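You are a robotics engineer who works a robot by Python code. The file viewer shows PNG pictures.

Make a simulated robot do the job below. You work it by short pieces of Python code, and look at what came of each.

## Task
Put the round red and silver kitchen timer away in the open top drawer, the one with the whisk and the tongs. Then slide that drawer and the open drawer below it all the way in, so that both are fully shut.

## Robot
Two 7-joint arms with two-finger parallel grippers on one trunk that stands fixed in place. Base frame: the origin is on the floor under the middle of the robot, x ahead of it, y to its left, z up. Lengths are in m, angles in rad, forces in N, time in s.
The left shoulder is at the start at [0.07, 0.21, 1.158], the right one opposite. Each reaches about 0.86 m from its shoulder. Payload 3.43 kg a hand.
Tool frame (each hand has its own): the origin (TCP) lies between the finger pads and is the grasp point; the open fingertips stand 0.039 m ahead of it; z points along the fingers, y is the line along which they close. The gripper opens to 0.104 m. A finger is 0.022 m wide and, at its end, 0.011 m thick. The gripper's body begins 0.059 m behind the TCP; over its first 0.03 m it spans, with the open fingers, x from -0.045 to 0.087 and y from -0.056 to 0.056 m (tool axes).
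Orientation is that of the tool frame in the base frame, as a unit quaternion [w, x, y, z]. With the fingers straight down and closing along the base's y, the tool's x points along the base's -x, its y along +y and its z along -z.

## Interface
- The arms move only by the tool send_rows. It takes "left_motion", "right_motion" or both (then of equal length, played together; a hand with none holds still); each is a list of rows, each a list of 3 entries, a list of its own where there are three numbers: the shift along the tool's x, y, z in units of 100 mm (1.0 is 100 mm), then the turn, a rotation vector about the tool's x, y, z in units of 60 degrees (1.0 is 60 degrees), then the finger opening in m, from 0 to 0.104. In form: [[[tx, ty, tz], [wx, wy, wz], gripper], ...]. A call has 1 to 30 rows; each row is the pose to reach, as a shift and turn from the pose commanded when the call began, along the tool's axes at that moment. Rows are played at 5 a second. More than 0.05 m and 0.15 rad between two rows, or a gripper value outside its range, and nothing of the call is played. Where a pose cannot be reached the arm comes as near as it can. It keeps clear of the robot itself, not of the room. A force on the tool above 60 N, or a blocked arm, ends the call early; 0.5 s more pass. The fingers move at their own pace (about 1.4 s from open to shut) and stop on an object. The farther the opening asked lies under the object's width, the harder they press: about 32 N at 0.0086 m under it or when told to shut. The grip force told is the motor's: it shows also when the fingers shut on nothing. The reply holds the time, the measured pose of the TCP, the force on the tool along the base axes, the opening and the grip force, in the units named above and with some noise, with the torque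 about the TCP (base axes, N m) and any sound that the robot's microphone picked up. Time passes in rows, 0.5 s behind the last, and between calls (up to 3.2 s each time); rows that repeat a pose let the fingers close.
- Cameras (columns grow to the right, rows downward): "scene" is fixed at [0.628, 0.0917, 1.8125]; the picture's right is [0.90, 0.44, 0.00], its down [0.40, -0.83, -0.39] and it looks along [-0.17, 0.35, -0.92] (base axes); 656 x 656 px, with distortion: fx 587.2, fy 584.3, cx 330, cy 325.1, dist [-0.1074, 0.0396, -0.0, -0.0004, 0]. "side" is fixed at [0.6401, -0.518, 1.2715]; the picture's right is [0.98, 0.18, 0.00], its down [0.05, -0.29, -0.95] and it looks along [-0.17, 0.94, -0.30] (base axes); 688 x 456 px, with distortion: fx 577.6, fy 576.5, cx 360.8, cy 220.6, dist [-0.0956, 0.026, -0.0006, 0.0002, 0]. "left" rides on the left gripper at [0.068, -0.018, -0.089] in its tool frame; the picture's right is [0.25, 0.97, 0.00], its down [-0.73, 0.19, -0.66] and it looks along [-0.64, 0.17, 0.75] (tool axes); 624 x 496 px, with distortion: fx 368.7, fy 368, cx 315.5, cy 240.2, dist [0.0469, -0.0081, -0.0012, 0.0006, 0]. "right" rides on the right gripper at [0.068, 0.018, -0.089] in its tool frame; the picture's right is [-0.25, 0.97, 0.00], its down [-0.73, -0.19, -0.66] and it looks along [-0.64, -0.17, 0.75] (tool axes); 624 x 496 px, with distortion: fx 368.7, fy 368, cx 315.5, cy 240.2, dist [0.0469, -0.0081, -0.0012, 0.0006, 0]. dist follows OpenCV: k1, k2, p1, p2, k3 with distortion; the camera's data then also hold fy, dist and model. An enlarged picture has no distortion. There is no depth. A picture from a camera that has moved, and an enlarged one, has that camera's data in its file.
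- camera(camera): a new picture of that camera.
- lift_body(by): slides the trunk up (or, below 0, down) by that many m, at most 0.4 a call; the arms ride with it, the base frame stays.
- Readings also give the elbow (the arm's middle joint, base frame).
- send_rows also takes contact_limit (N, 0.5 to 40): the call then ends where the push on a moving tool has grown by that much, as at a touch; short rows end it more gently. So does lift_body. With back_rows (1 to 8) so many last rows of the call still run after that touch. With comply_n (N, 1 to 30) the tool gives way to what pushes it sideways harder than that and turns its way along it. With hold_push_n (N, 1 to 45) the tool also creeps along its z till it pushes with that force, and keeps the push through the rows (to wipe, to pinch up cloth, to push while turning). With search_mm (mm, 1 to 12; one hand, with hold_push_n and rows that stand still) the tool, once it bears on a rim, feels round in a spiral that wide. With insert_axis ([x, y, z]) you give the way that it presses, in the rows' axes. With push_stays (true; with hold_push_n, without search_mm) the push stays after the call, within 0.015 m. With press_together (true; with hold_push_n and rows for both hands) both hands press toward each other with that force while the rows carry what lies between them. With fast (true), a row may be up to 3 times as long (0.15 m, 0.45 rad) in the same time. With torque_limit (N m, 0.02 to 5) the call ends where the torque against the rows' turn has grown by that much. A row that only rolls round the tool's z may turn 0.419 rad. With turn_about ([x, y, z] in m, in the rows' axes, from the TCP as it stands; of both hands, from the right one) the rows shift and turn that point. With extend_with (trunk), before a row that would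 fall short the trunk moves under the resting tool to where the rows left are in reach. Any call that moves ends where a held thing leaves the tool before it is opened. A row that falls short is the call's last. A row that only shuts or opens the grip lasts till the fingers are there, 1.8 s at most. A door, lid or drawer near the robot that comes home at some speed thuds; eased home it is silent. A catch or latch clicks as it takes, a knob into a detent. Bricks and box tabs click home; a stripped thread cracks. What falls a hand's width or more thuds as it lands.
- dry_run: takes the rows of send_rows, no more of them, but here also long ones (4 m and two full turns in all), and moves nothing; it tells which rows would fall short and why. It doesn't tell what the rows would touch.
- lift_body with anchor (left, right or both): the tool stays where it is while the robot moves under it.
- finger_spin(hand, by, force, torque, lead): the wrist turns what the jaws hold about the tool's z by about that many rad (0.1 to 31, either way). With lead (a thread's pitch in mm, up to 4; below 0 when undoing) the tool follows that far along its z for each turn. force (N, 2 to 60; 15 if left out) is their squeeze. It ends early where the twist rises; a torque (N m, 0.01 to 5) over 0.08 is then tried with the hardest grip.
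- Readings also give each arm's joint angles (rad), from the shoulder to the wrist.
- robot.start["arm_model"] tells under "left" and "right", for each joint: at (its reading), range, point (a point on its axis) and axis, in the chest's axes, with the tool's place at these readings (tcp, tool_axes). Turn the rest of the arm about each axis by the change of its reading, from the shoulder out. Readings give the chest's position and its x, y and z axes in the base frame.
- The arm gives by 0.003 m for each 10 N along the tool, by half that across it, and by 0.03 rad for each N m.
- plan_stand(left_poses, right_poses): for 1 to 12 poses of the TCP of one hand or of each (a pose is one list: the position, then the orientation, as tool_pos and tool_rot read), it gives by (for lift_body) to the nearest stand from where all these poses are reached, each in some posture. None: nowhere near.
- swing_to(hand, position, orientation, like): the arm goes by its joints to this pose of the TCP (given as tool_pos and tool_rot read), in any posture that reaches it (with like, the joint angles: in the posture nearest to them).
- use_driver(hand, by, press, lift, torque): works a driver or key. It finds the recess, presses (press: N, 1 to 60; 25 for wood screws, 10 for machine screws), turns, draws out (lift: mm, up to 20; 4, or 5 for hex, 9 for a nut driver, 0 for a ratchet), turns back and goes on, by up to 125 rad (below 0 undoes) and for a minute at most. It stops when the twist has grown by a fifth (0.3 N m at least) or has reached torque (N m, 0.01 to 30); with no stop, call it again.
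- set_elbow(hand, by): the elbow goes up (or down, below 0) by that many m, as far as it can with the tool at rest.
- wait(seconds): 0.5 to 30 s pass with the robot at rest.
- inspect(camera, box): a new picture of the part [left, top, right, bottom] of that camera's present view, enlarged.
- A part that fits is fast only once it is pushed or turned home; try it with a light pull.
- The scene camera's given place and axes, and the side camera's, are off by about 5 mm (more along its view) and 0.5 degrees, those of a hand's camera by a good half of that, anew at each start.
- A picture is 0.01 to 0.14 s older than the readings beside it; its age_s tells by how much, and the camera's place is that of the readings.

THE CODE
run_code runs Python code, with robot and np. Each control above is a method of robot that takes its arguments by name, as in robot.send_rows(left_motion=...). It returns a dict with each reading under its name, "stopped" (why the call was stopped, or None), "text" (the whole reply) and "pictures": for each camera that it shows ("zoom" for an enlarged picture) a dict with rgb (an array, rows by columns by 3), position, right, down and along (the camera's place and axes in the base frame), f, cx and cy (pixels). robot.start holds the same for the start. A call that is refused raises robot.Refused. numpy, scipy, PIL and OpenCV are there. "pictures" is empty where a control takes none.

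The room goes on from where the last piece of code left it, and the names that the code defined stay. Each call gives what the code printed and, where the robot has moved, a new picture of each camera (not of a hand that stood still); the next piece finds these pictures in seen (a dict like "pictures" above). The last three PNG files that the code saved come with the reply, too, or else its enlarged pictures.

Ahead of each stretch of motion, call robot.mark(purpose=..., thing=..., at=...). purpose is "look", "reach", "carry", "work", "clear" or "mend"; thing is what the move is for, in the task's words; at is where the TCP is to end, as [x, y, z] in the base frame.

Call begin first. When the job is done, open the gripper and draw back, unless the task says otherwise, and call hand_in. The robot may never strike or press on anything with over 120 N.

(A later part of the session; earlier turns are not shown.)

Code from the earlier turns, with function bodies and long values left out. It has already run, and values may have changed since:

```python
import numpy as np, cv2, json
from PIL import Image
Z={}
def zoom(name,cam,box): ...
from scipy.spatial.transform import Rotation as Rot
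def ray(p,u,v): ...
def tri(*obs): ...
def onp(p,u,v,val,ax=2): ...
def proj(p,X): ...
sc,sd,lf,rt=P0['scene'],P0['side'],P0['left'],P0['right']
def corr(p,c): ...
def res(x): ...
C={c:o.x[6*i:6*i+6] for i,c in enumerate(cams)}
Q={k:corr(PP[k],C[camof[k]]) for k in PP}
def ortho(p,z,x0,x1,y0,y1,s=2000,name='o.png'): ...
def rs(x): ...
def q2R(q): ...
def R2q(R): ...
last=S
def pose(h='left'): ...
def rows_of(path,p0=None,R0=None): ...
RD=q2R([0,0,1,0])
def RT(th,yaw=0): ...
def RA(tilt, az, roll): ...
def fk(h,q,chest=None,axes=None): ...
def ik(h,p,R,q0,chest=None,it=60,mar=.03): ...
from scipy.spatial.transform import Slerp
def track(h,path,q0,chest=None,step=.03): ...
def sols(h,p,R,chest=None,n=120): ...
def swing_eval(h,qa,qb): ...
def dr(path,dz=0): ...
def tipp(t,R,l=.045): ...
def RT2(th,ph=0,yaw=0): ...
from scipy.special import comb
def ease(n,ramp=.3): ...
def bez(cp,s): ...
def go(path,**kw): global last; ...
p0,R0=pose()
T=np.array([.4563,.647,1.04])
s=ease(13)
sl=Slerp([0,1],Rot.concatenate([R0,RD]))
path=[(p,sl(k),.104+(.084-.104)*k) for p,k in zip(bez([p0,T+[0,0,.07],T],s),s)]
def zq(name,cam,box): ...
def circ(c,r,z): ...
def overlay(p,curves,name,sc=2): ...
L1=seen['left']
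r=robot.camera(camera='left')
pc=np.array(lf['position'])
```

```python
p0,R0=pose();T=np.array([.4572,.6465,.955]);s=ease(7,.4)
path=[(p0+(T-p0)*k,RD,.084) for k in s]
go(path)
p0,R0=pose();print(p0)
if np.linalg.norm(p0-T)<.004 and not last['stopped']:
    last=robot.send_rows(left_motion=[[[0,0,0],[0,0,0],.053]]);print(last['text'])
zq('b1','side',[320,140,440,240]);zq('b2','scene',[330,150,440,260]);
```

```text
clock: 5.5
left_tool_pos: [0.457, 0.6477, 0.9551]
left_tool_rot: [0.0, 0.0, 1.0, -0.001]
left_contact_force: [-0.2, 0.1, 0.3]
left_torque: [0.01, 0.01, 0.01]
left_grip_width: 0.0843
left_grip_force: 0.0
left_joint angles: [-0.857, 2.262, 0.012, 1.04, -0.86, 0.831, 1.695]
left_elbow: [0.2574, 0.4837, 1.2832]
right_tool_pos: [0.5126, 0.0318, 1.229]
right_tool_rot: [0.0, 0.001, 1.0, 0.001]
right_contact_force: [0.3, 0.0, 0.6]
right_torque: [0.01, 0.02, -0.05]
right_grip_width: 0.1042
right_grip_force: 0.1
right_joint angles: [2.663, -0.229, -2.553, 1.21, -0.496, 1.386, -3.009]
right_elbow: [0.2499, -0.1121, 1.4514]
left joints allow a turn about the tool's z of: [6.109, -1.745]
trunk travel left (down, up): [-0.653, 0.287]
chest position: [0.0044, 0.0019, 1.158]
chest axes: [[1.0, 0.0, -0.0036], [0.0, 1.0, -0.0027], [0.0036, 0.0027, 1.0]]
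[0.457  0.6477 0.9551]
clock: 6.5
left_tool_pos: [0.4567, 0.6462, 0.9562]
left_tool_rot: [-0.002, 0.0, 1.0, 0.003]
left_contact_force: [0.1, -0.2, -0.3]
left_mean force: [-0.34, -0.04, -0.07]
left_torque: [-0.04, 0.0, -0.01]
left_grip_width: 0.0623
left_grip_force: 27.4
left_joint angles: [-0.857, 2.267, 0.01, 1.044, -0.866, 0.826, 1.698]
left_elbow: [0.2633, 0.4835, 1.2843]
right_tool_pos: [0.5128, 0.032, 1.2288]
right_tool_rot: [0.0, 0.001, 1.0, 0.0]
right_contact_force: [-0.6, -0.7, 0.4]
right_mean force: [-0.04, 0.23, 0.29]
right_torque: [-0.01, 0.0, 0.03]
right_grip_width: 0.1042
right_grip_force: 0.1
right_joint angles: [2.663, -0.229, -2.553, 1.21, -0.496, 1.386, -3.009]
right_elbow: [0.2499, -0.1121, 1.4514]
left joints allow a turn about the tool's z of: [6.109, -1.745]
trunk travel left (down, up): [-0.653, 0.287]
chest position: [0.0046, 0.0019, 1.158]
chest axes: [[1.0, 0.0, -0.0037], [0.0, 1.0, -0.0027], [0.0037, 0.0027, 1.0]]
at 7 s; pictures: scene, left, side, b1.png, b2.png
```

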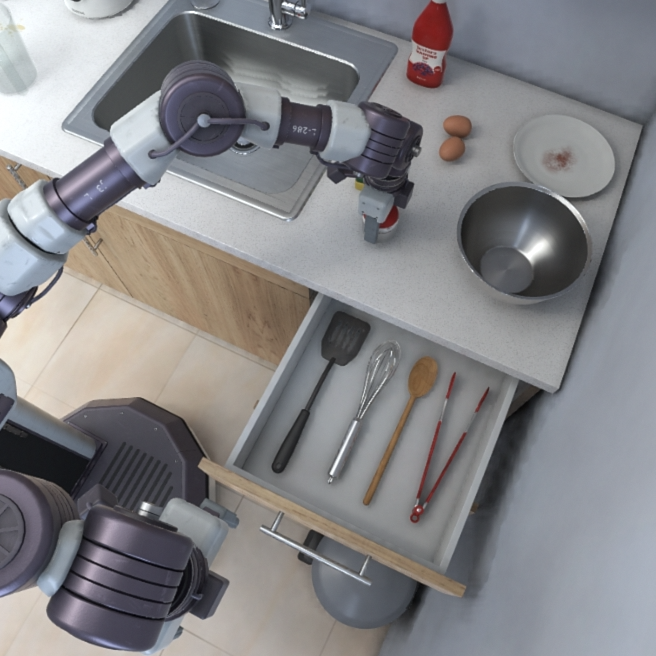

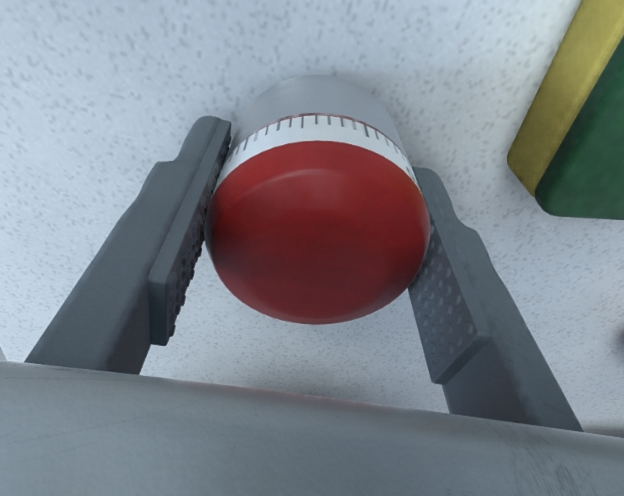

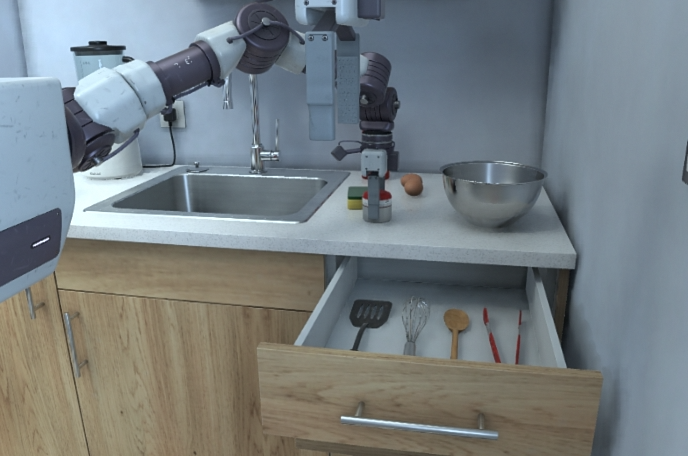

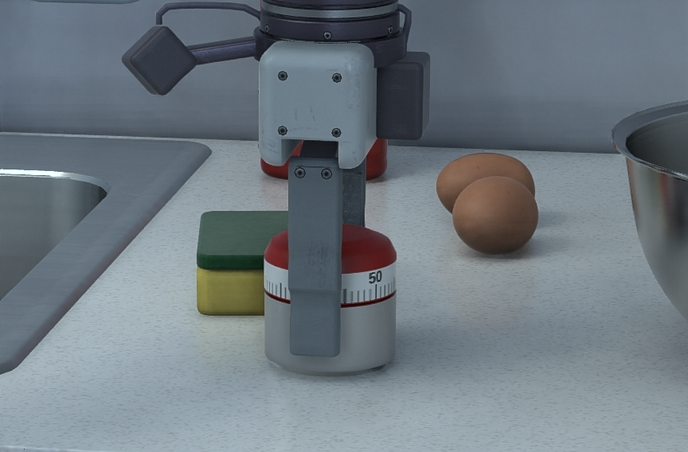

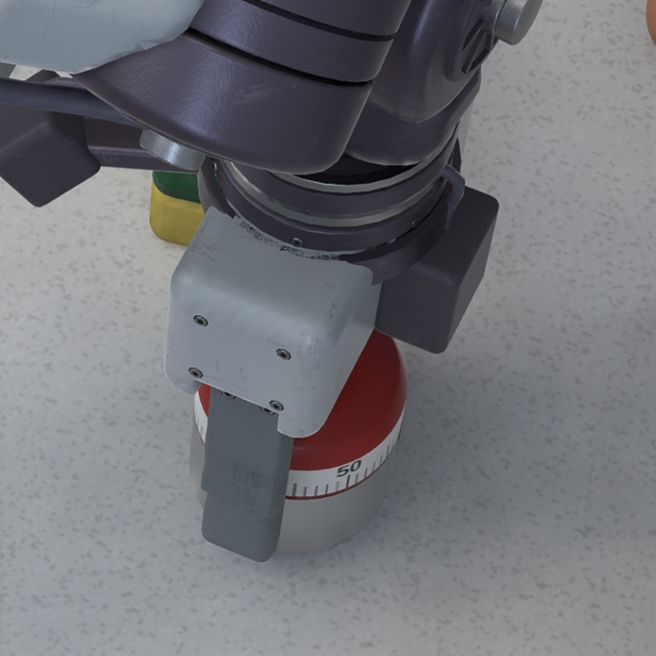

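```python
print('tip',tri((Q['b1'],314,356),(Q['b2'],237,555)))
p0,R0=pose();T=np.array([.5155,.338,.985]);s=ease(16,.25)
path=[(p,RD,.053) for p in bez([p0,p0+[0,0,.085],[.47,.56,1.02],T+[0,.0,.04],T],s)]
print(np.array([p for p,_,_ in path]).round(3))
t=robot.dry_run(left_motion=rows_of(path))['text'];print(t)
assert 'every row' in t
robot.mark(purpose='carry',thing='kitchen timer',at=[.5155,.338,.811])
go(path)
assert not last['stopped'] and last['left_grip_width']>.058
last=robot.lift_body(by=-.12);print(last['text'])
zq('b2','scene',[270,340,410,480]);
```

```text
tip (array([0.4556, 0.6074, 0.9238]), [0.0008, 0.0008])
[[0.457 0.646 0.958]
 [0.457 0.646 0.967]
 [0.458 0.64  0.987]
 [0.461 0.62  1.005]
 [0.466 0.592 1.015]
 [0.472 0.563 1.019]
 [0.477 0.534 1.02 ]
 [0.483 0.504 1.02 ]
 [0.488 0.475 1.019]
 [0.494 0.446 1.017]
 [0.5   0.417 1.014]
 [0.505 0.388 1.01 ]
 [0.511 0.361 1.003]
 [0.514 0.343 0.994]
 [0.515 0.338 0.987]
 [0.516 0.338 0.985]]
every row is in reach
clock: 10.7
left_tool_pos: [0.5152, 0.3391, 0.983]
left_tool_rot: [0.004, 0.0, 1.0, 0.0]
left_contact_force: [-0.5, -0.4, -1.8]
left_torque: [0.01, 0.03, 0.03]
left_grip_width: 0.0623
left_grip_force: 28.5
left_joint angles: [-0.826, 2.466, 0.613, 1.716, -1.056, 0.482, 2.464]
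left_elbow: [0.2986, 0.4188, 1.3373]
right_tool_pos: [0.5128, 0.032, 1.2288]
right_tool_rot: [0.0, 0.001, 1.0, 0.0]
right_contact_force: [0.2, -0.3, 0.0]
right_torque: [-0.02, -0.04, 0.03]
right_grip_width: 0.1042
right_grip_force: 0.1
right_joint angles: [2.663, -0.23, -2.553, 1.208, -0.496, 1.386, -3.007]
right_elbow: [0.2492, -0.1133, 1.4508]
left joints allow a turn about the tool's z of: [5.411, -0.524]
trunk travel left (down, up): [-0.653, 0.287]
chest position: [0.0055, 0.0023, 1.1561]
chest axes: [[1.0, 0.0, -0.0041], [0.0, 1.0, -0.0019], [0.0041, 0.0019, 1.0]]
clock: 12.8
left_tool_pos: [0.5151, 0.3403, 0.8643]
left_tool_rot: [0.004, 0.0, 1.0, 0.0]
left_contact_force: [1.0, 0.3, -2.2]
left_torque: [-0.02, 0.02, 0.01]
left_grip_width: 0.0623
left_grip_force: 28.5
left_joint angles: [-0.827, 2.466, 0.614, 1.714, -1.056, 0.482, 2.463]
left_elbow: [0.2971, 0.4164, 1.2116]
right_tool_pos: [0.511, 0.031, 1.1106]
right_tool_rot: [0.0, 0.001, 1.0, 0.001]
right_contact_force: [-1.0, -0.5, -0.3]
right_torque: [0.01, -0.02, 0.02]
right_grip_width: 0.1042
right_grip_force: 0.0
right_joint angles: [2.663, -0.23, -2.557, 1.21, -0.482, 1.386, -2.997]
right_elbow: [0.2485, -0.1138, 1.3304]
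trunk travel left (down, up): [-0.533, 0.407]
chest position: [0.0045, 0.0031, 1.038]
chest axes: [[1.0, 0.0, -0.0037], [0.0, 1.0, -0.0017], [0.0037, 0.0017, 1.0]]
at 13 s; pictures: scene, right, left, side, b2.png
```

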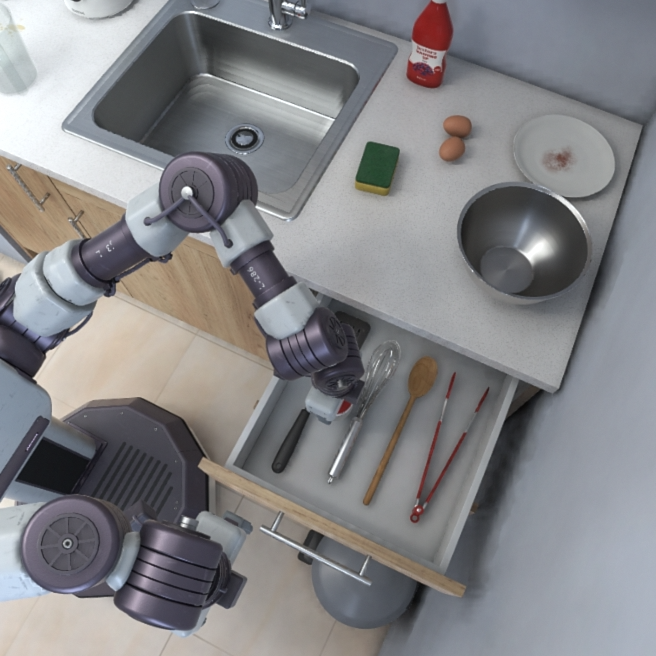

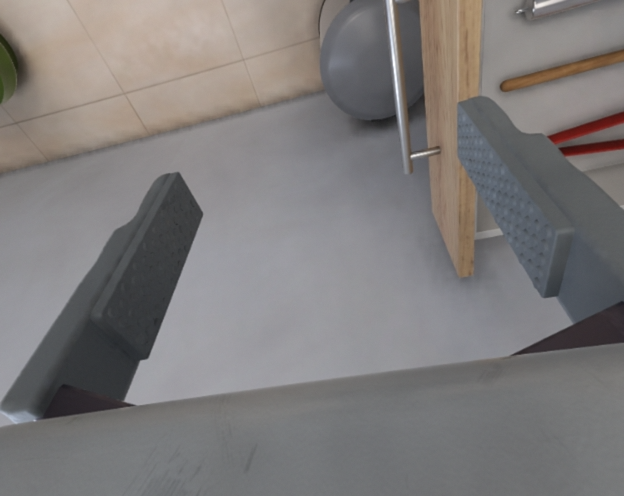

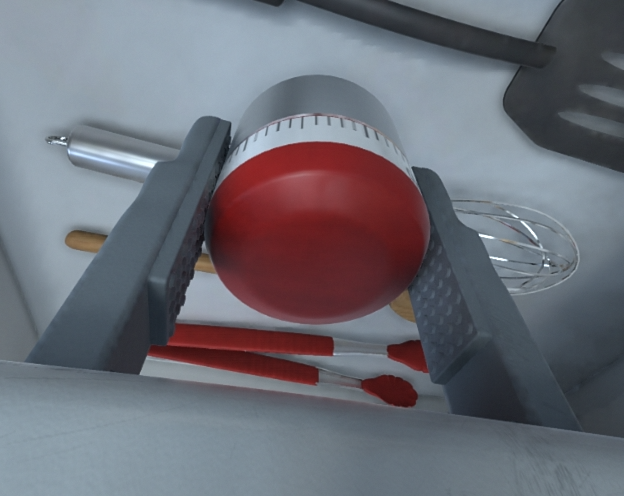

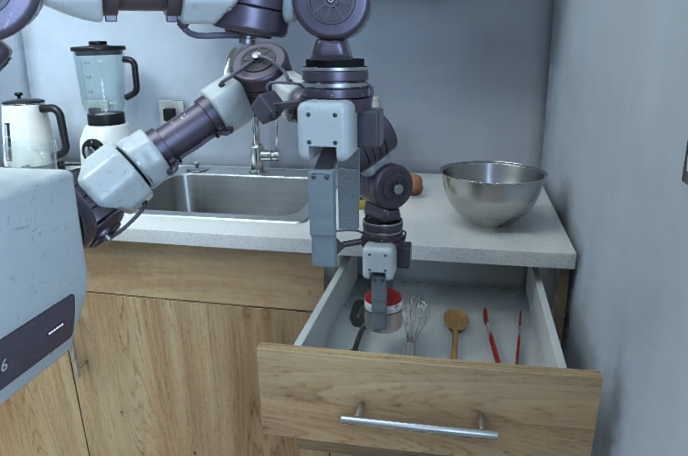

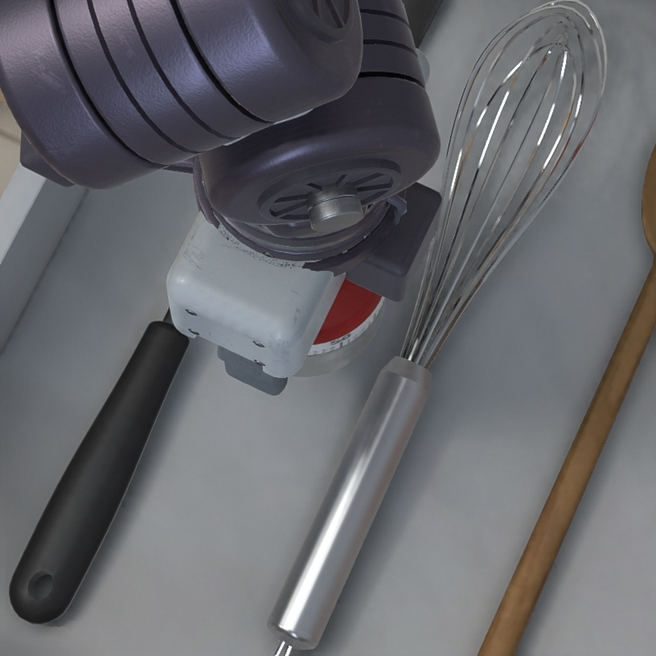

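```python
print('whisk left',onp(Q['b2'],381,372,.79),'spat right',onp(Q['b2'],189,340,.785),'timer rim',onp(Q['b2'],384,305,.86),onp(Q['b2'],365,335,.855))
p0,R0=pose();T=np.array([.5155,.339,.803])
path=[(p0+(T-p0)*k,RD,.053) for k in(.1,.25,.4,.55,.68,.76,.81,.85,.88,.91,.94,.97,1)]
go(path,contact_limit=3)
zq('b2','scene',[270,340,410,480]);
```

```text
whisk left [0.5524 0.336  0.79  ] spat right [0.4795 0.316  0.785 ] timer rim [0.5481 0.3422 0.86  ] [0.5462 0.3303 0.855 ]
clock: 15.9
left_tool_pos: [0.5162, 0.3404, 0.812]
left_tool_rot: [-0.002, 0.0, 1.0, -0.003]
left_contact_force: [0.1, 0.6, -1.8]
left_torque: [-0.04, -0.02, 0.01]
left_grip_width: 0.0623
left_grip_force: 28.0
left_joint angles: [-0.941, 2.456, 0.607, 1.712, -0.981, 0.4, 2.484]
left_elbow: [0.3167, 0.4207, 1.1877]
right_tool_pos: [0.5125, 0.0325, 1.1095]
right_tool_rot: [0.0, 0.001, 1.0, 0.0]
right_contact_force: [0.7, -0.9, 0.6]
right_torque: [-0.02, 0.01, 0.02]
right_grip_width: 0.1042
right_grip_force: 0.0
right_joint angles: [2.663, -0.23, -2.557, 1.21, -0.482, 1.386, -2.997]
right_elbow: [0.2485, -0.1138, 1.3304]
left joints allow a turn about the tool's z of: [5.411, -0.524]
trunk travel left (down, up): [-0.534, 0.406]
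chest position: [0.0049, 0.0033, 1.0379]
chest axes: [[1.0, 0.0, -0.0041], [0.0, 1.0, -0.0019], [0.0041, 0.0019, 1.0]]
stopped in row 9 (left hand): the force on the tool changed by as much as was asked; the commanded pose now lies on the row's line, as far along as the tool got
at 16 s; pictures: scene, left, side, b2.png
```

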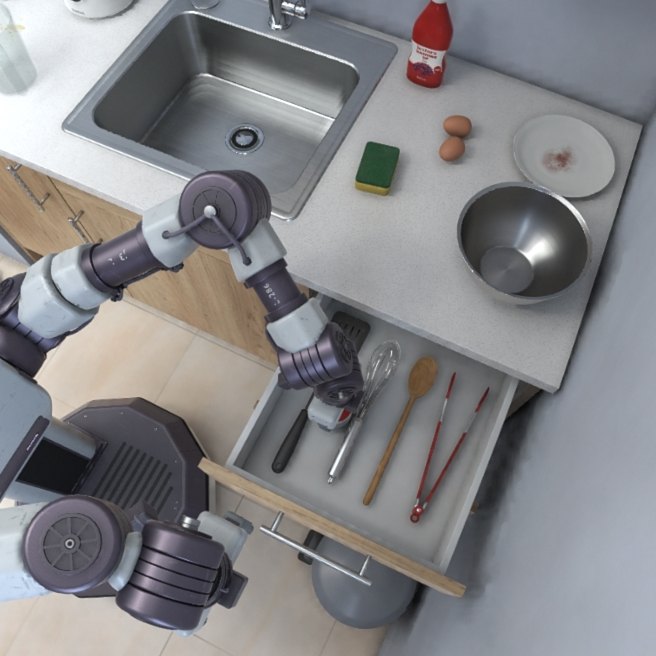

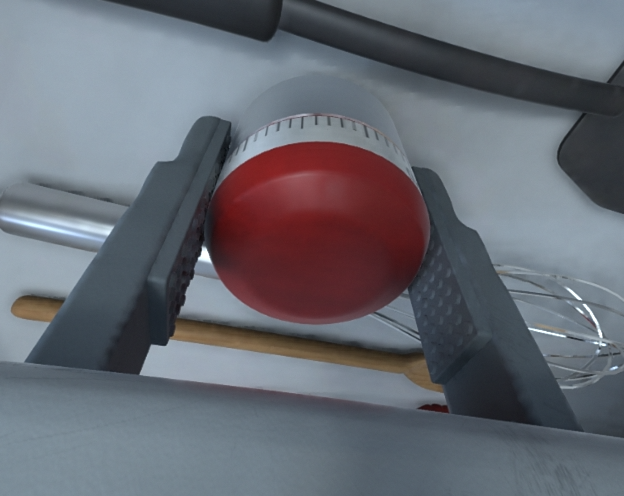

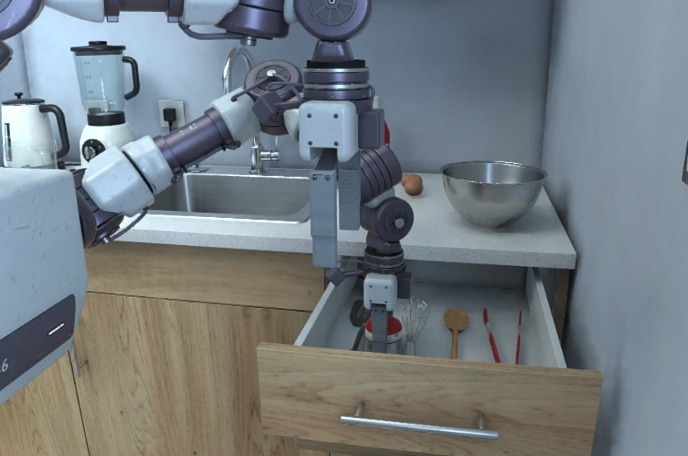

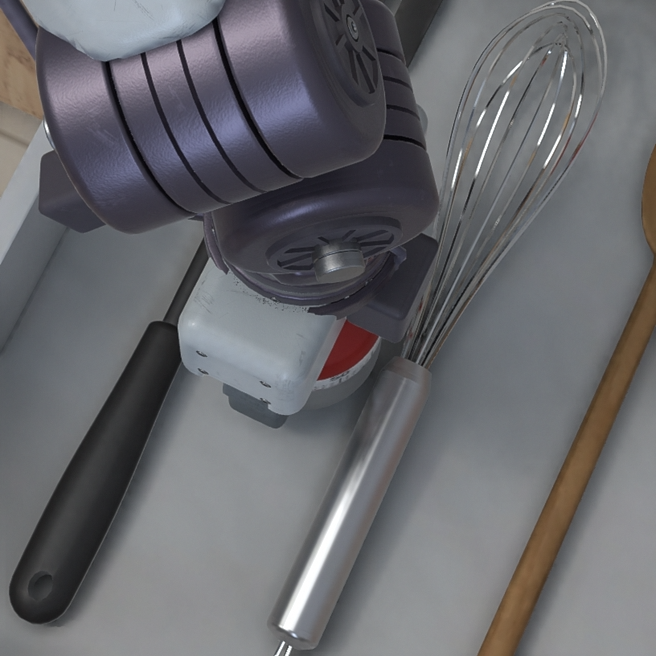

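```python
from scipy.interpolate import PchipInterpolator
cT=np.array([0,.051,.034]);W=.084
def cpose(c,th,ph=0):R=RT2(th,ph);return (np.array(c)-R.apply(cT),R,W)
def spline(wp,s):
    wp=np.array(wp,float);d=np.r_[0,np.cumsum(np.linalg.norm(np.diff(wp[:,:3],axis=0),axis=1))];return PchipInterpolator(d/d[-1],wp)(s)
def boxpts(x,y,z,n=6):return np.stack(np.meshgrid(np.linspace(*x,n),np.linspace(*y,n),np.linspace(*z,n)),-1).reshape(-1,3)
def hand(w=W,lead=.036,sg=1):
    F=lambda s:np.vstack([boxpts((-.011,.011),(s*w/2,s*(w/2+.011)),(lead-.028,lead)),boxpts((-.012,.012),(s*w/2,s*(w/2+.016)),(-.059,lead-.028),10)])
    return dict(fp=F(1),fm=F(-1),body=np.vstack([boxpts((-.027,.027),(-.056,.056),(-.113,-.059),10),boxpts((-.046,0),(-.025,.025),(-.1,-.059)),boxpts((.05,.09),(-.04*sg,.005*sg),(-.115,-.075)),boxpts((-.036,.036),(-.036,.036),(-.15,-.113)),boxpts((-.06,.06),(-.06,.06),(-.25,-.155))]))
H=hand()
def dbox(P,b):b=np.array(b);return np.linalg.norm(np.maximum(0,np.maximum(b[:,0]-P,P-b[:,1])),axis=1).min()
from scipy.spatial import cKDTree
pr,Rr=pose('right');RH=cKDTree(Rr.apply(np.vstack(list(hand(.104,.039,-1).values())))+pr)
p0,R0=pose();c_0=p0+R0.apply(cT);XP=.466
wp=[[*c_0,0],[c_0[0],c_0[1],.835,0],[.510,.365,.875,-4],[.49,.28,.897,-20],[.468,.17,.895,-36],[XP,.128,.886,-37],[XP,.113,.858,-35]]
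reach=[cpose(v[:3],v[3]) for v in spline(wp,ease(20,.22))]
for p,R,_ in reach:
    P=R.apply(np.vstack(list(H.values())))+p
    print((p+R.apply(cT)).round(3),'timer %.3f panel %.3f right %.3f'%(dbox(P,[(.484,.547),(.309,.371),(.76,.829)]),dbox(P,[(.371,.823),(.14,.158),(.73,.876)]),RH.query(P)[0].min()))
wp2=[[XP,.113,.858,-35],[XP,.135,.856,-33],[XP,.22,.848,-15],[XP,.30,.838,2],[XP,.38,.815,19],[XP,.46,.797,34],[XP,.51,.795,40],[XP,.55,.795,40]]
push=[cpose(v[:3],v[3]) for v in spline(wp2,np.linspace(0,1,10))]
print(robot.dry_run(left_motion=rows_of(reach+push))['text'])
o2=track('left',reach+push,last['left_joint angles'])
for (q,e),(p,R,_) in list(zip(o2,reach+push))[18:]:
    P=R.apply(np.vstack(list(H.values())))+p
    print((p+R.apply(cT)).round(3),q.round(2),round(e,4),'counter %.3f lowest %.3f'%(dbox(P,[(0,.85),(.5,1),(.881,.912)]),P[:,2].min()),fk('left',q)[2][3:6].round(2).tolist())
```

```text
[0.516 0.391 0.779] timer 0.011 panel 0.124 right 0.183
[0.516 0.391 0.786] timer 0.011 panel 0.124 right 0.182
[0.516 0.391 0.802] timer 0.011 panel 0.124 right 0.180
[0.516 0.391 0.823] timer 0.011 panel 0.124 right 0.180
[0.516 0.389 0.846] timer 0.017 panel 0.122 right 0.179
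[0.512 0.374 0.868] timer 0.037 panel 0.111 right 0.173
[0.508 0.356 0.88 ] timer 0.049 panel 0.095 right 0.165
[0.503 0.334 0.888] timer 0.057 panel 0.078 right 0.156
[0.497 0.309 0.894] timer 0.063 panel 0.066 right 0.144
[0.491 0.284 0.897] timer 0.070 panel 0.060 right 0.127
[0.485 0.26  0.897] timer 0.081 panel 0.058 right 0.111
[0.48  0.236 0.897] timer 0.097 panel 0.062 right 0.097
[0.474 0.212 0.896] timer 0.115 panel 0.051 right 0.083
[0.47  0.188 0.896] timer 0.131 panel 0.032 right 0.069
[0.468 0.164 0.895] timer 0.149 panel 0.017 right 0.053
[0.466 0.138 0.89 ] timer 0.166 panel 0.011 right 0.036
[0.466 0.123 0.881] timer 0.174 panel 0.015 right 0.029
[0.466 0.116 0.867] timer 0.172 panel 0.009 right 0.030
[0.466 0.113 0.859] timer 0.171 panel 0.006 right 0.034
[0.466 0.113 0.858] timer 0.170 panel 0.006 right 0.035
every row is in reach
[0.466 0.113 0.859] [-1.12  2.37  1.28  1.99 -0.83  0.48  2.97] 0.0117 counter 0.277 lowest 0.857 [[0.32, 0.44, 1.15], [0.44, 0.25, 1.14], [0.47, 0.21, 1.08]]
[0.466 0.113 0.858] [-1.12  2.37  1.28  1.99 -0.83  0.48  2.97] 0.0118 counter 0.277 lowest 0.855 [[0.32, 0.44, 1.15], [0.44, 0.25, 1.14], [0.47, 0.21, 1.08]]
[0.466 0.113 0.858] [-1.12  2.37  1.28  1.99 -0.83  0.48  2.97] 0.0118 counter 0.277 lowest 0.855 [[0.32, 0.44, 1.15], [0.44, 0.25, 1.14], [0.47, 0.21, 1.08]]
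[0.466 0.162 0.854] [-1.09  2.34  1.28  2.01 -0.97  0.47  2.94] 0.0024 counter 0.260 lowest 0.851 [[0.31, 0.45, 1.15], [0.43, 0.25, 1.15], [0.47, 0.23, 1.08]]
[0.466 0.211 0.849] [-1.02  2.39  1.21  1.99 -1.12  0.46  2.89] 0.0 counter 0.253 lowest 0.846 [[0.32, 0.43, 1.17], [0.43, 0.24, 1.15], [0.47, 0.23, 1.09]]
[0.466 0.26  0.844] [-0.99  2.43  1.13  1.98 -1.24  0.41  2.83] 0.0 counter 0.224 lowest 0.841 [[0.32, 0.42, 1.18], [0.44, 0.23, 1.15], [0.47, 0.24, 1.08]]
[0.466 0.309 0.836] [-0.98  2.46  1.04  1.98 -1.33  0.34  2.78] 0.0 counter 0.187 lowest 0.827 [[0.32, 0.41, 1.19], [0.44, 0.23, 1.14], [0.47, 0.24, 1.07]]
[0.466 0.356 0.822] [-1.01  2.5   0.95  1.98 -1.4   0.22  2.77] 0.0 counter 0.147 lowest 0.795 [[0.33, 0.4, 1.18], [0.45, 0.23, 1.11], [0.47, 0.25, 1.04]]
[0.466 0.404 0.809] [-1.05  2.53  0.84  1.96 -1.44  0.1   2.76] 0.0001 counter 0.110 lowest 0.765 [[0.35, 0.4, 1.17], [0.46, 0.23, 1.07], [0.47, 0.26, 1.0]]
[0.466 0.452 0.798] [-1.08  2.54  0.72  1.93 -1.44 -0.03  2.74] 0.0062 counter 0.079 lowest 0.740 [[0.35, 0.4, 1.16], [0.46, 0.25, 1.03], [0.46, 0.29, 0.97]]
[0.466 0.501 0.795] [-1.11  2.54  0.61  1.87 -1.44 -0.13  2.7 ] 0.0055 counter 0.047 lowest 0.727 [[0.35, 0.4, 1.15], [0.47, 0.27, 1.0], [0.46, 0.32, 0.94]]
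[0.466 0.55  0.795] [-1.1   2.46  0.56  1.79 -1.4  -0.18  2.56] 0.0 counter 0.011 lowest 0.727 [[0.34, 0.42, 1.14], [0.48, 0.32, 1.0], [0.47, 0.36, 0.94]]
at 16 s; pictures: scene, side
```

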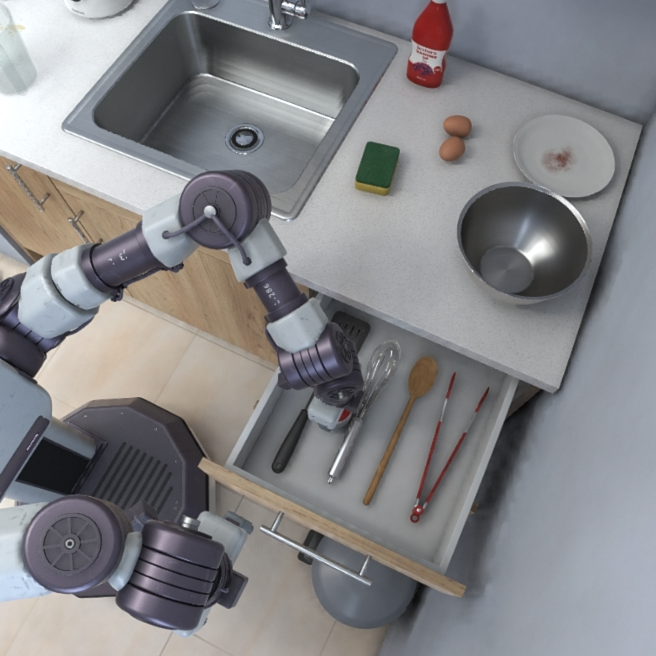

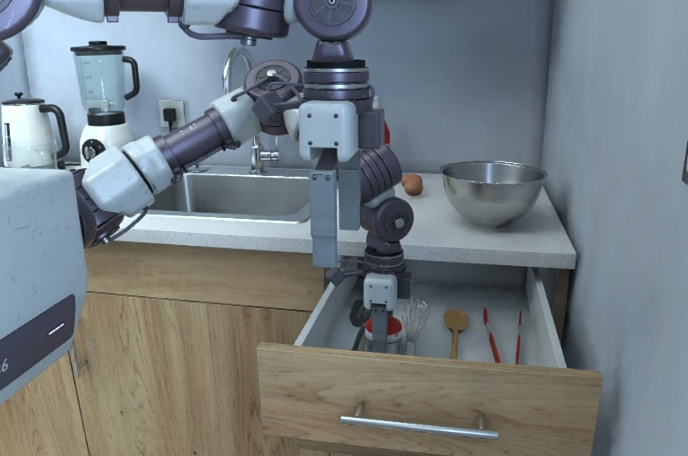

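```python
def cpose(c,th,yaw=0,ph=0):R=RT2(th,ph,yaw);return (np.array(c)-R.apply(cT),R,W)
XP=.469
wp=[[*c_0,0,0],[c_0[0],c_0[1],.835,0,0],[.510,.365,.877,-4,-1],[.49,.28,.90,-20,-5],[.471,.17,.90,-36,-9],[XP,.127,.89,-38,-10],[XP,.112,.858,-36,-10]]
reach=[cpose(v[:3],v[3],v[4]) for v in spline(wp,ease(20,.28))]
t=robot.dry_run(left_motion=rows_of(reach))['text'];print(t)
o2=track('left',reach,last['left_joint angles']);print(max(e for q,e in o2),o2[-1][0].round(2))
HP=np.vstack(list(H.values()))
mr=min(RH.query(R.apply(HP)+p)[0].min() for p,R,_ in reach);print(mr,[round(dbox(R.apply(HP)+p,[(.371,.823),(.14,.158),(.73,.876)]),3) for p,R,_ in reach[-7:]])
assert 'every row' in t and mr>.022
robot.mark(purpose='clear',thing='kitchen timer',at=[.516,.34,.88])
last=robot.send_rows(left_motion=[[[0,0,0],[0,0,0],W]]);print(last['left_grip_width'],last['left_tool_pos'],last['stopped'])
assert last['left_grip_width']>.078
robot.mark(purpose='reach',thing='top drawer',at=reach[-1][0].round(3).tolist())
go(reach)
zq('b1','side',[270,230,450,390]);zq('b2','scene',[220,350,400,530]);
```

```text
every row is in reach
0.000168508244700284 [-0.97  2.39  1.04  2.05 -0.61  0.46  2.9 ]
0.030766608357104062 [np.float64(0.028), np.float64(0.018), np.float64(0.015), np.float64(0.015), np.float64(0.006), np.float64(0.005), np.float64(0.004)]
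0.0839 [0.5167, 0.3383, 0.8129] None
clock: 20.9
left_tool_pos: [0.4602, 0.0914, 0.9142]
left_tool_rot: [0.028, 0.083, 0.947, -0.309]
left_contact_force: [-0.2, 0.2, 0.5]
left_torque: [0.02, 0.01, -0.01]
left_grip_width: 0.0839
left_grip_force: 0.1
left_joint angles: [-0.97, 2.389, 1.051, 2.065, -0.621, 0.454, 2.906]
left_elbow: [0.3051, 0.4324, 1.1807]
right_tool_pos: [0.5123, 0.0322, 1.1096]
right_tool_rot: [0.0, 0.001, 1.0, 0.0]
right_contact_force: [-0.6, -0.1, -0.3]
right_torque: [-0.02, -0.01, -0.03]
right_grip_width: 0.1042
right_grip_force: 0.0
right_joint angles: [2.662, -0.232, -2.557, 1.208, -0.48, 1.386, -2.995]
right_elbow: [0.249, -0.111, 1.3274]
left joints allow a turn about the tool's z of: [5.934, 0.0]
trunk travel left (down, up): [-0.534, 0.406]
chest position: [0.0045, 0.0027, 1.038]
chest axes: [[1.0, 0.0, -0.0038], [0.0, 1.0, -0.0014], [0.0038, 0.0014, 1.0]]
at 21 s; pictures: scene, left, side, b1.png, b2.png
```

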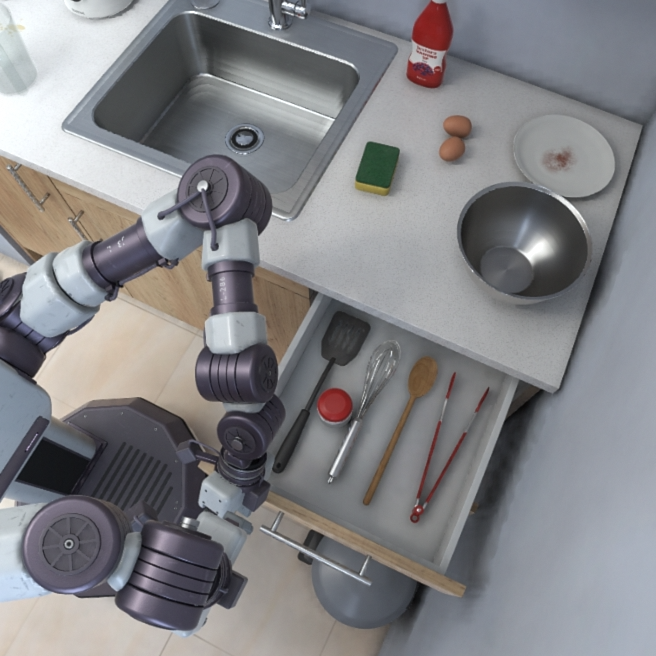

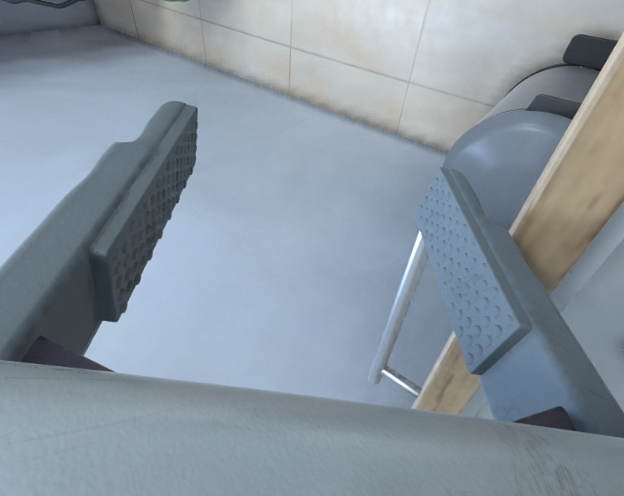

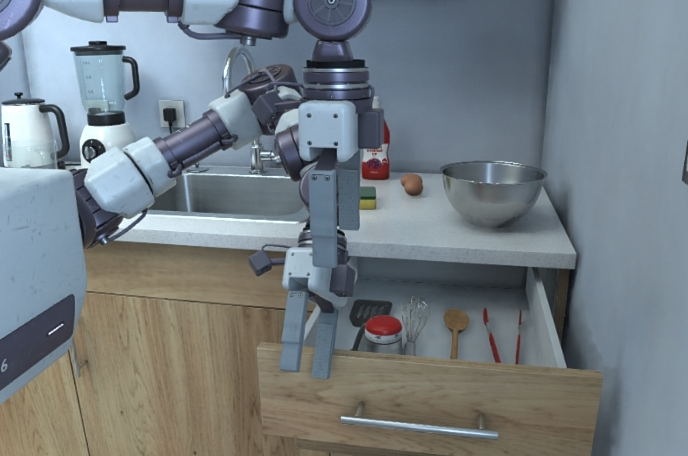

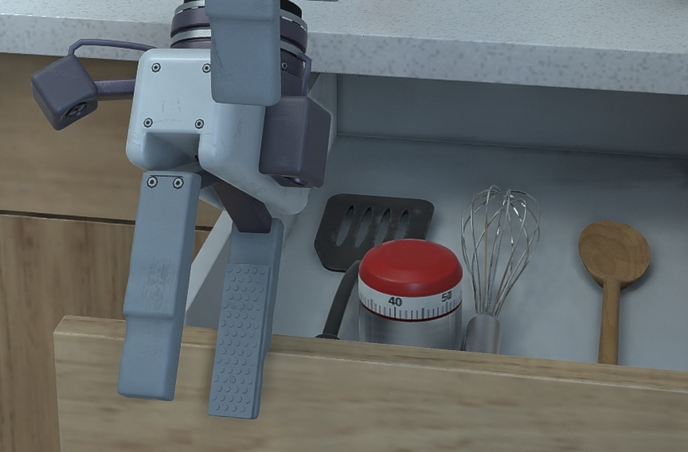

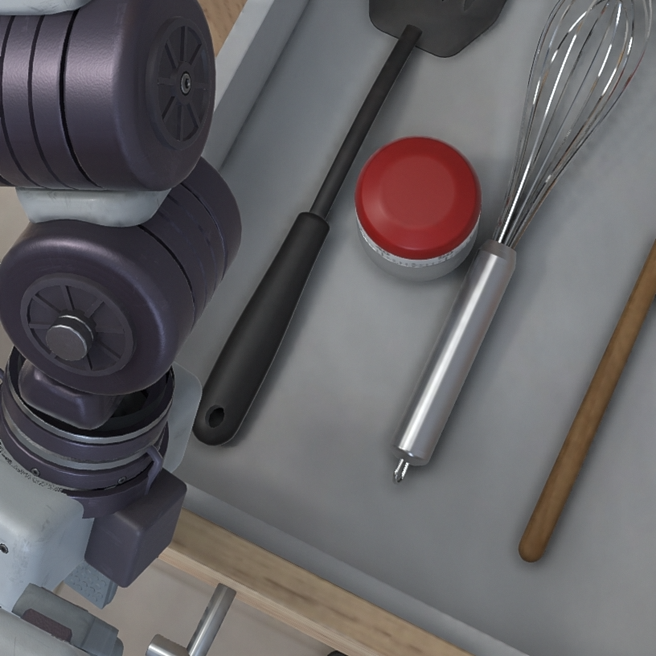

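```python
p0,R0=pose();c_1=p0+R0.apply(cT);print(c_1)
wp2=np.array([[*c_1,-36,-10],[XP,.135,.855,-33,-10],[XP,.22,.848,-16,-8],[XP,.30,.838,0,-5],[XP,.38,.818,16,-2],[XP,.44,.803,27,0]])
push=[cpose(v[:3],v[3],v[4]) for v in spline(wp2,ease(26,.22))]
t=robot.dry_run(left_motion=rows_of(push))['text'];print(t)
assert 'every row' in t
robot.mark(purpose='work',thing='top drawer',at=cpose([XP,.54,.795],40)[0].round(3).tolist())
go(push)
zq('b1','side',[270,230,610,456]);zq('b2','scene',[230,270,550,590]);
```

```text
[0.46915923 0.11190074 0.85713467]
every row is in reach
clock: 26.5
left_tool_pos: [0.4681, 0.3798, 0.8128]
left_tool_rot: [0.001, 0.0, 0.972, 0.237]
left_contact_force: [-0.9, -3.7, 1.5]
left_torque: [0.11, 0.01, 0.06]
left_grip_width: 0.0836
left_grip_force: 0.1
left_joint angles: [-0.981, 2.562, 0.642, 1.946, -1.321, 0.073, 2.724]
left_elbow: [0.3375, 0.3899, 1.1881]
right_tool_pos: [0.5115, 0.0312, 1.1096]
right_tool_rot: [0.0, 0.001, 1.0, 0.001]
right_contact_force: [-0.8, 0.7, -0.2]
right_torque: [-0.01, 0.03, 0.01]
right_grip_width: 0.1042
right_grip_force: 0.0
right_joint angles: [2.662, -0.234, -2.559, 1.206, -0.48, 1.389, -2.995]
right_elbow: [0.2495, -0.1088, 1.3316]
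left joints allow a turn about the tool's z of: [5.585, -0.175]
trunk travel left (down, up): [-0.534, 0.406]
chest position: [0.0038, 0.0012, 1.0381]
chest axes: [[1.0, 0.0, -0.0036], [0.0, 1.0, -0.0007], [0.0036, 0.0007, 1.0]]
at 27 s; pictures: scene, left, side, b1.png, b2.png
```

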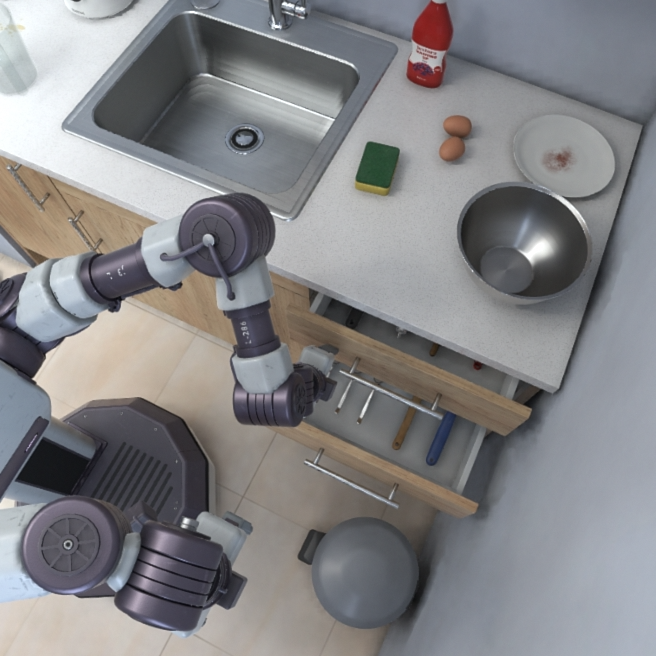

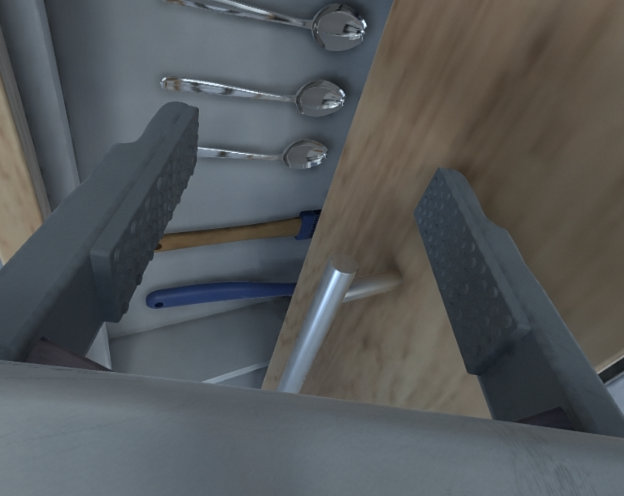

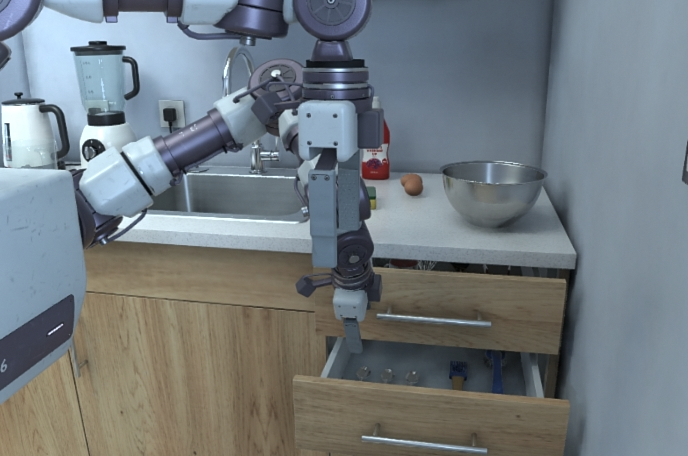

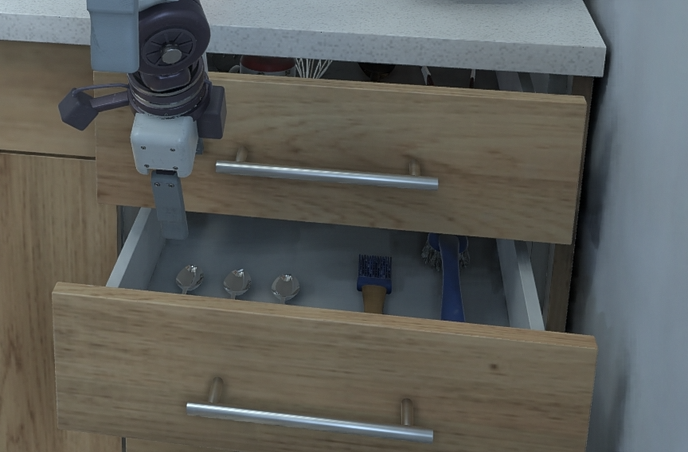

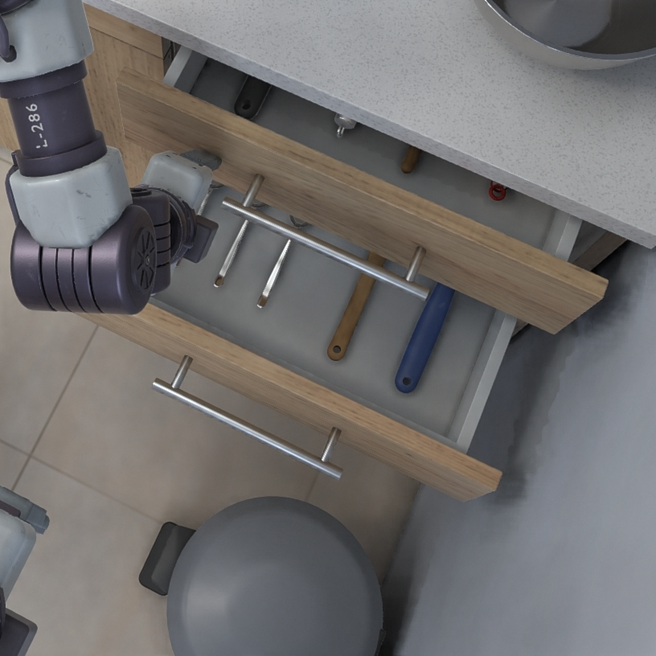

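```python
print('top handle',tri((Q['b1'],216,167),(Q['b2'],223,201)),tri((Q['b1'],438,183.5),(Q['b2'],428,294)))
print('low handle',tri((Q['b1'],187,409),(Q['b2'],154,384)),tri((Q['b1'],433,436),(Q['b2'],341,473)))
print('low FR',tri((Q['b1'],597,348),(Q['b2'],496,490)))
p0,R0=pose();c_1=p0+R0.apply(cT);print(c_1)
wp2=np.array([[*c_1,27.3,0],[XP,.48,.795,33,0],[XP,.52,.788,38,0],[XP,.552,.788,38,0]])
push=[cpose(v[:3],v[3],v[4]) for v in spline(wp2,np.r_[np.linspace(0,.76,12)[1:],np.linspace(.76,1,11)[1:]])]
t=robot.dry_run(left_motion=rows_of(push))['text'];print(t)
print([round(float(dbox(R.apply(HP)+p,[(0,.85),(.5,1),(.881,.912)])),3) for p,R,_ in push[-8:]])
assert 'every row' in t
go(push,contact_limit=10)
p0,R0=pose();print(p0+R0.apply(cT))
zq('b1','side',[270,230,610,456]);zq('b2','scene',[260,250,560,550]);
```

```text
top handle (array([0.4948, 0.4072, 0.8031]), [0.0001, 0.0001]) (array([0.6959, 0.4077, 0.8045]), [0.0003, 0.0003])
low handle (array([0.4962, 0.2511, 0.6579]), [0.0, 0.0]) (array([0.696 , 0.254 , 0.6584]), [0.0005, 0.0005])
low FR (array([0.821 , 0.2909, 0.7307]), [0.0006, 0.0006])
[0.46814188 0.44072604 0.80609065]
every row is in reach
[0.024, 0.022, 0.02, 0.019, 0.017, 0.016, 0.014, 0.011]
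clock: 32.1
left_tool_pos: [0.4685, 0.4739, 0.7826]
left_tool_rot: [-0.003, -0.001, 0.947, 0.322]
left_contact_force: [1.2, -5.1, -1.0]
left_torque: [-0.03, -0.01, -0.09]
left_grip_width: 0.0836
left_grip_force: 0.0
left_joint angles: [-1.063, 2.506, 0.492, 1.815, -1.318, -0.113, 2.592]
left_elbow: [0.3418, 0.4059, 1.1557]
right_tool_pos: [0.5112, 0.0314, 1.1098]
right_tool_rot: [0.0, 0.001, 1.0, 0.0]
right_contact_force: [-1.0, 0.7, 0.1]
right_torque: [0.05, 0.01, -0.01]
right_grip_width: 0.1042
right_grip_force: 0.1
right_joint angles: [2.665, -0.232, -2.559, 1.208, -0.478, 1.389, -2.995]
right_elbow: [0.2497, -0.1138, 1.3333]
left joints allow a turn about the tool's z of: [5.585, -0.349]
trunk travel left (down, up): [-0.533, 0.407]
chest position: [0.0045, 0.0017, 1.0375]
chest axes: [[1.0, 0.0002, -0.0039], [-0.0002, 1.0, -0.0014], [0.0039, 0.0014, 1.0]]
heard: click
stopped in row 19 (left hand): the force on the tool changed by as much as was asked; the commanded pose now lies on the row's line, as far along as the tool got
[0.46828696 0.53505433 0.78673552]
at 32 s; pictures: scene, left, side, b1.png, b2.png
```

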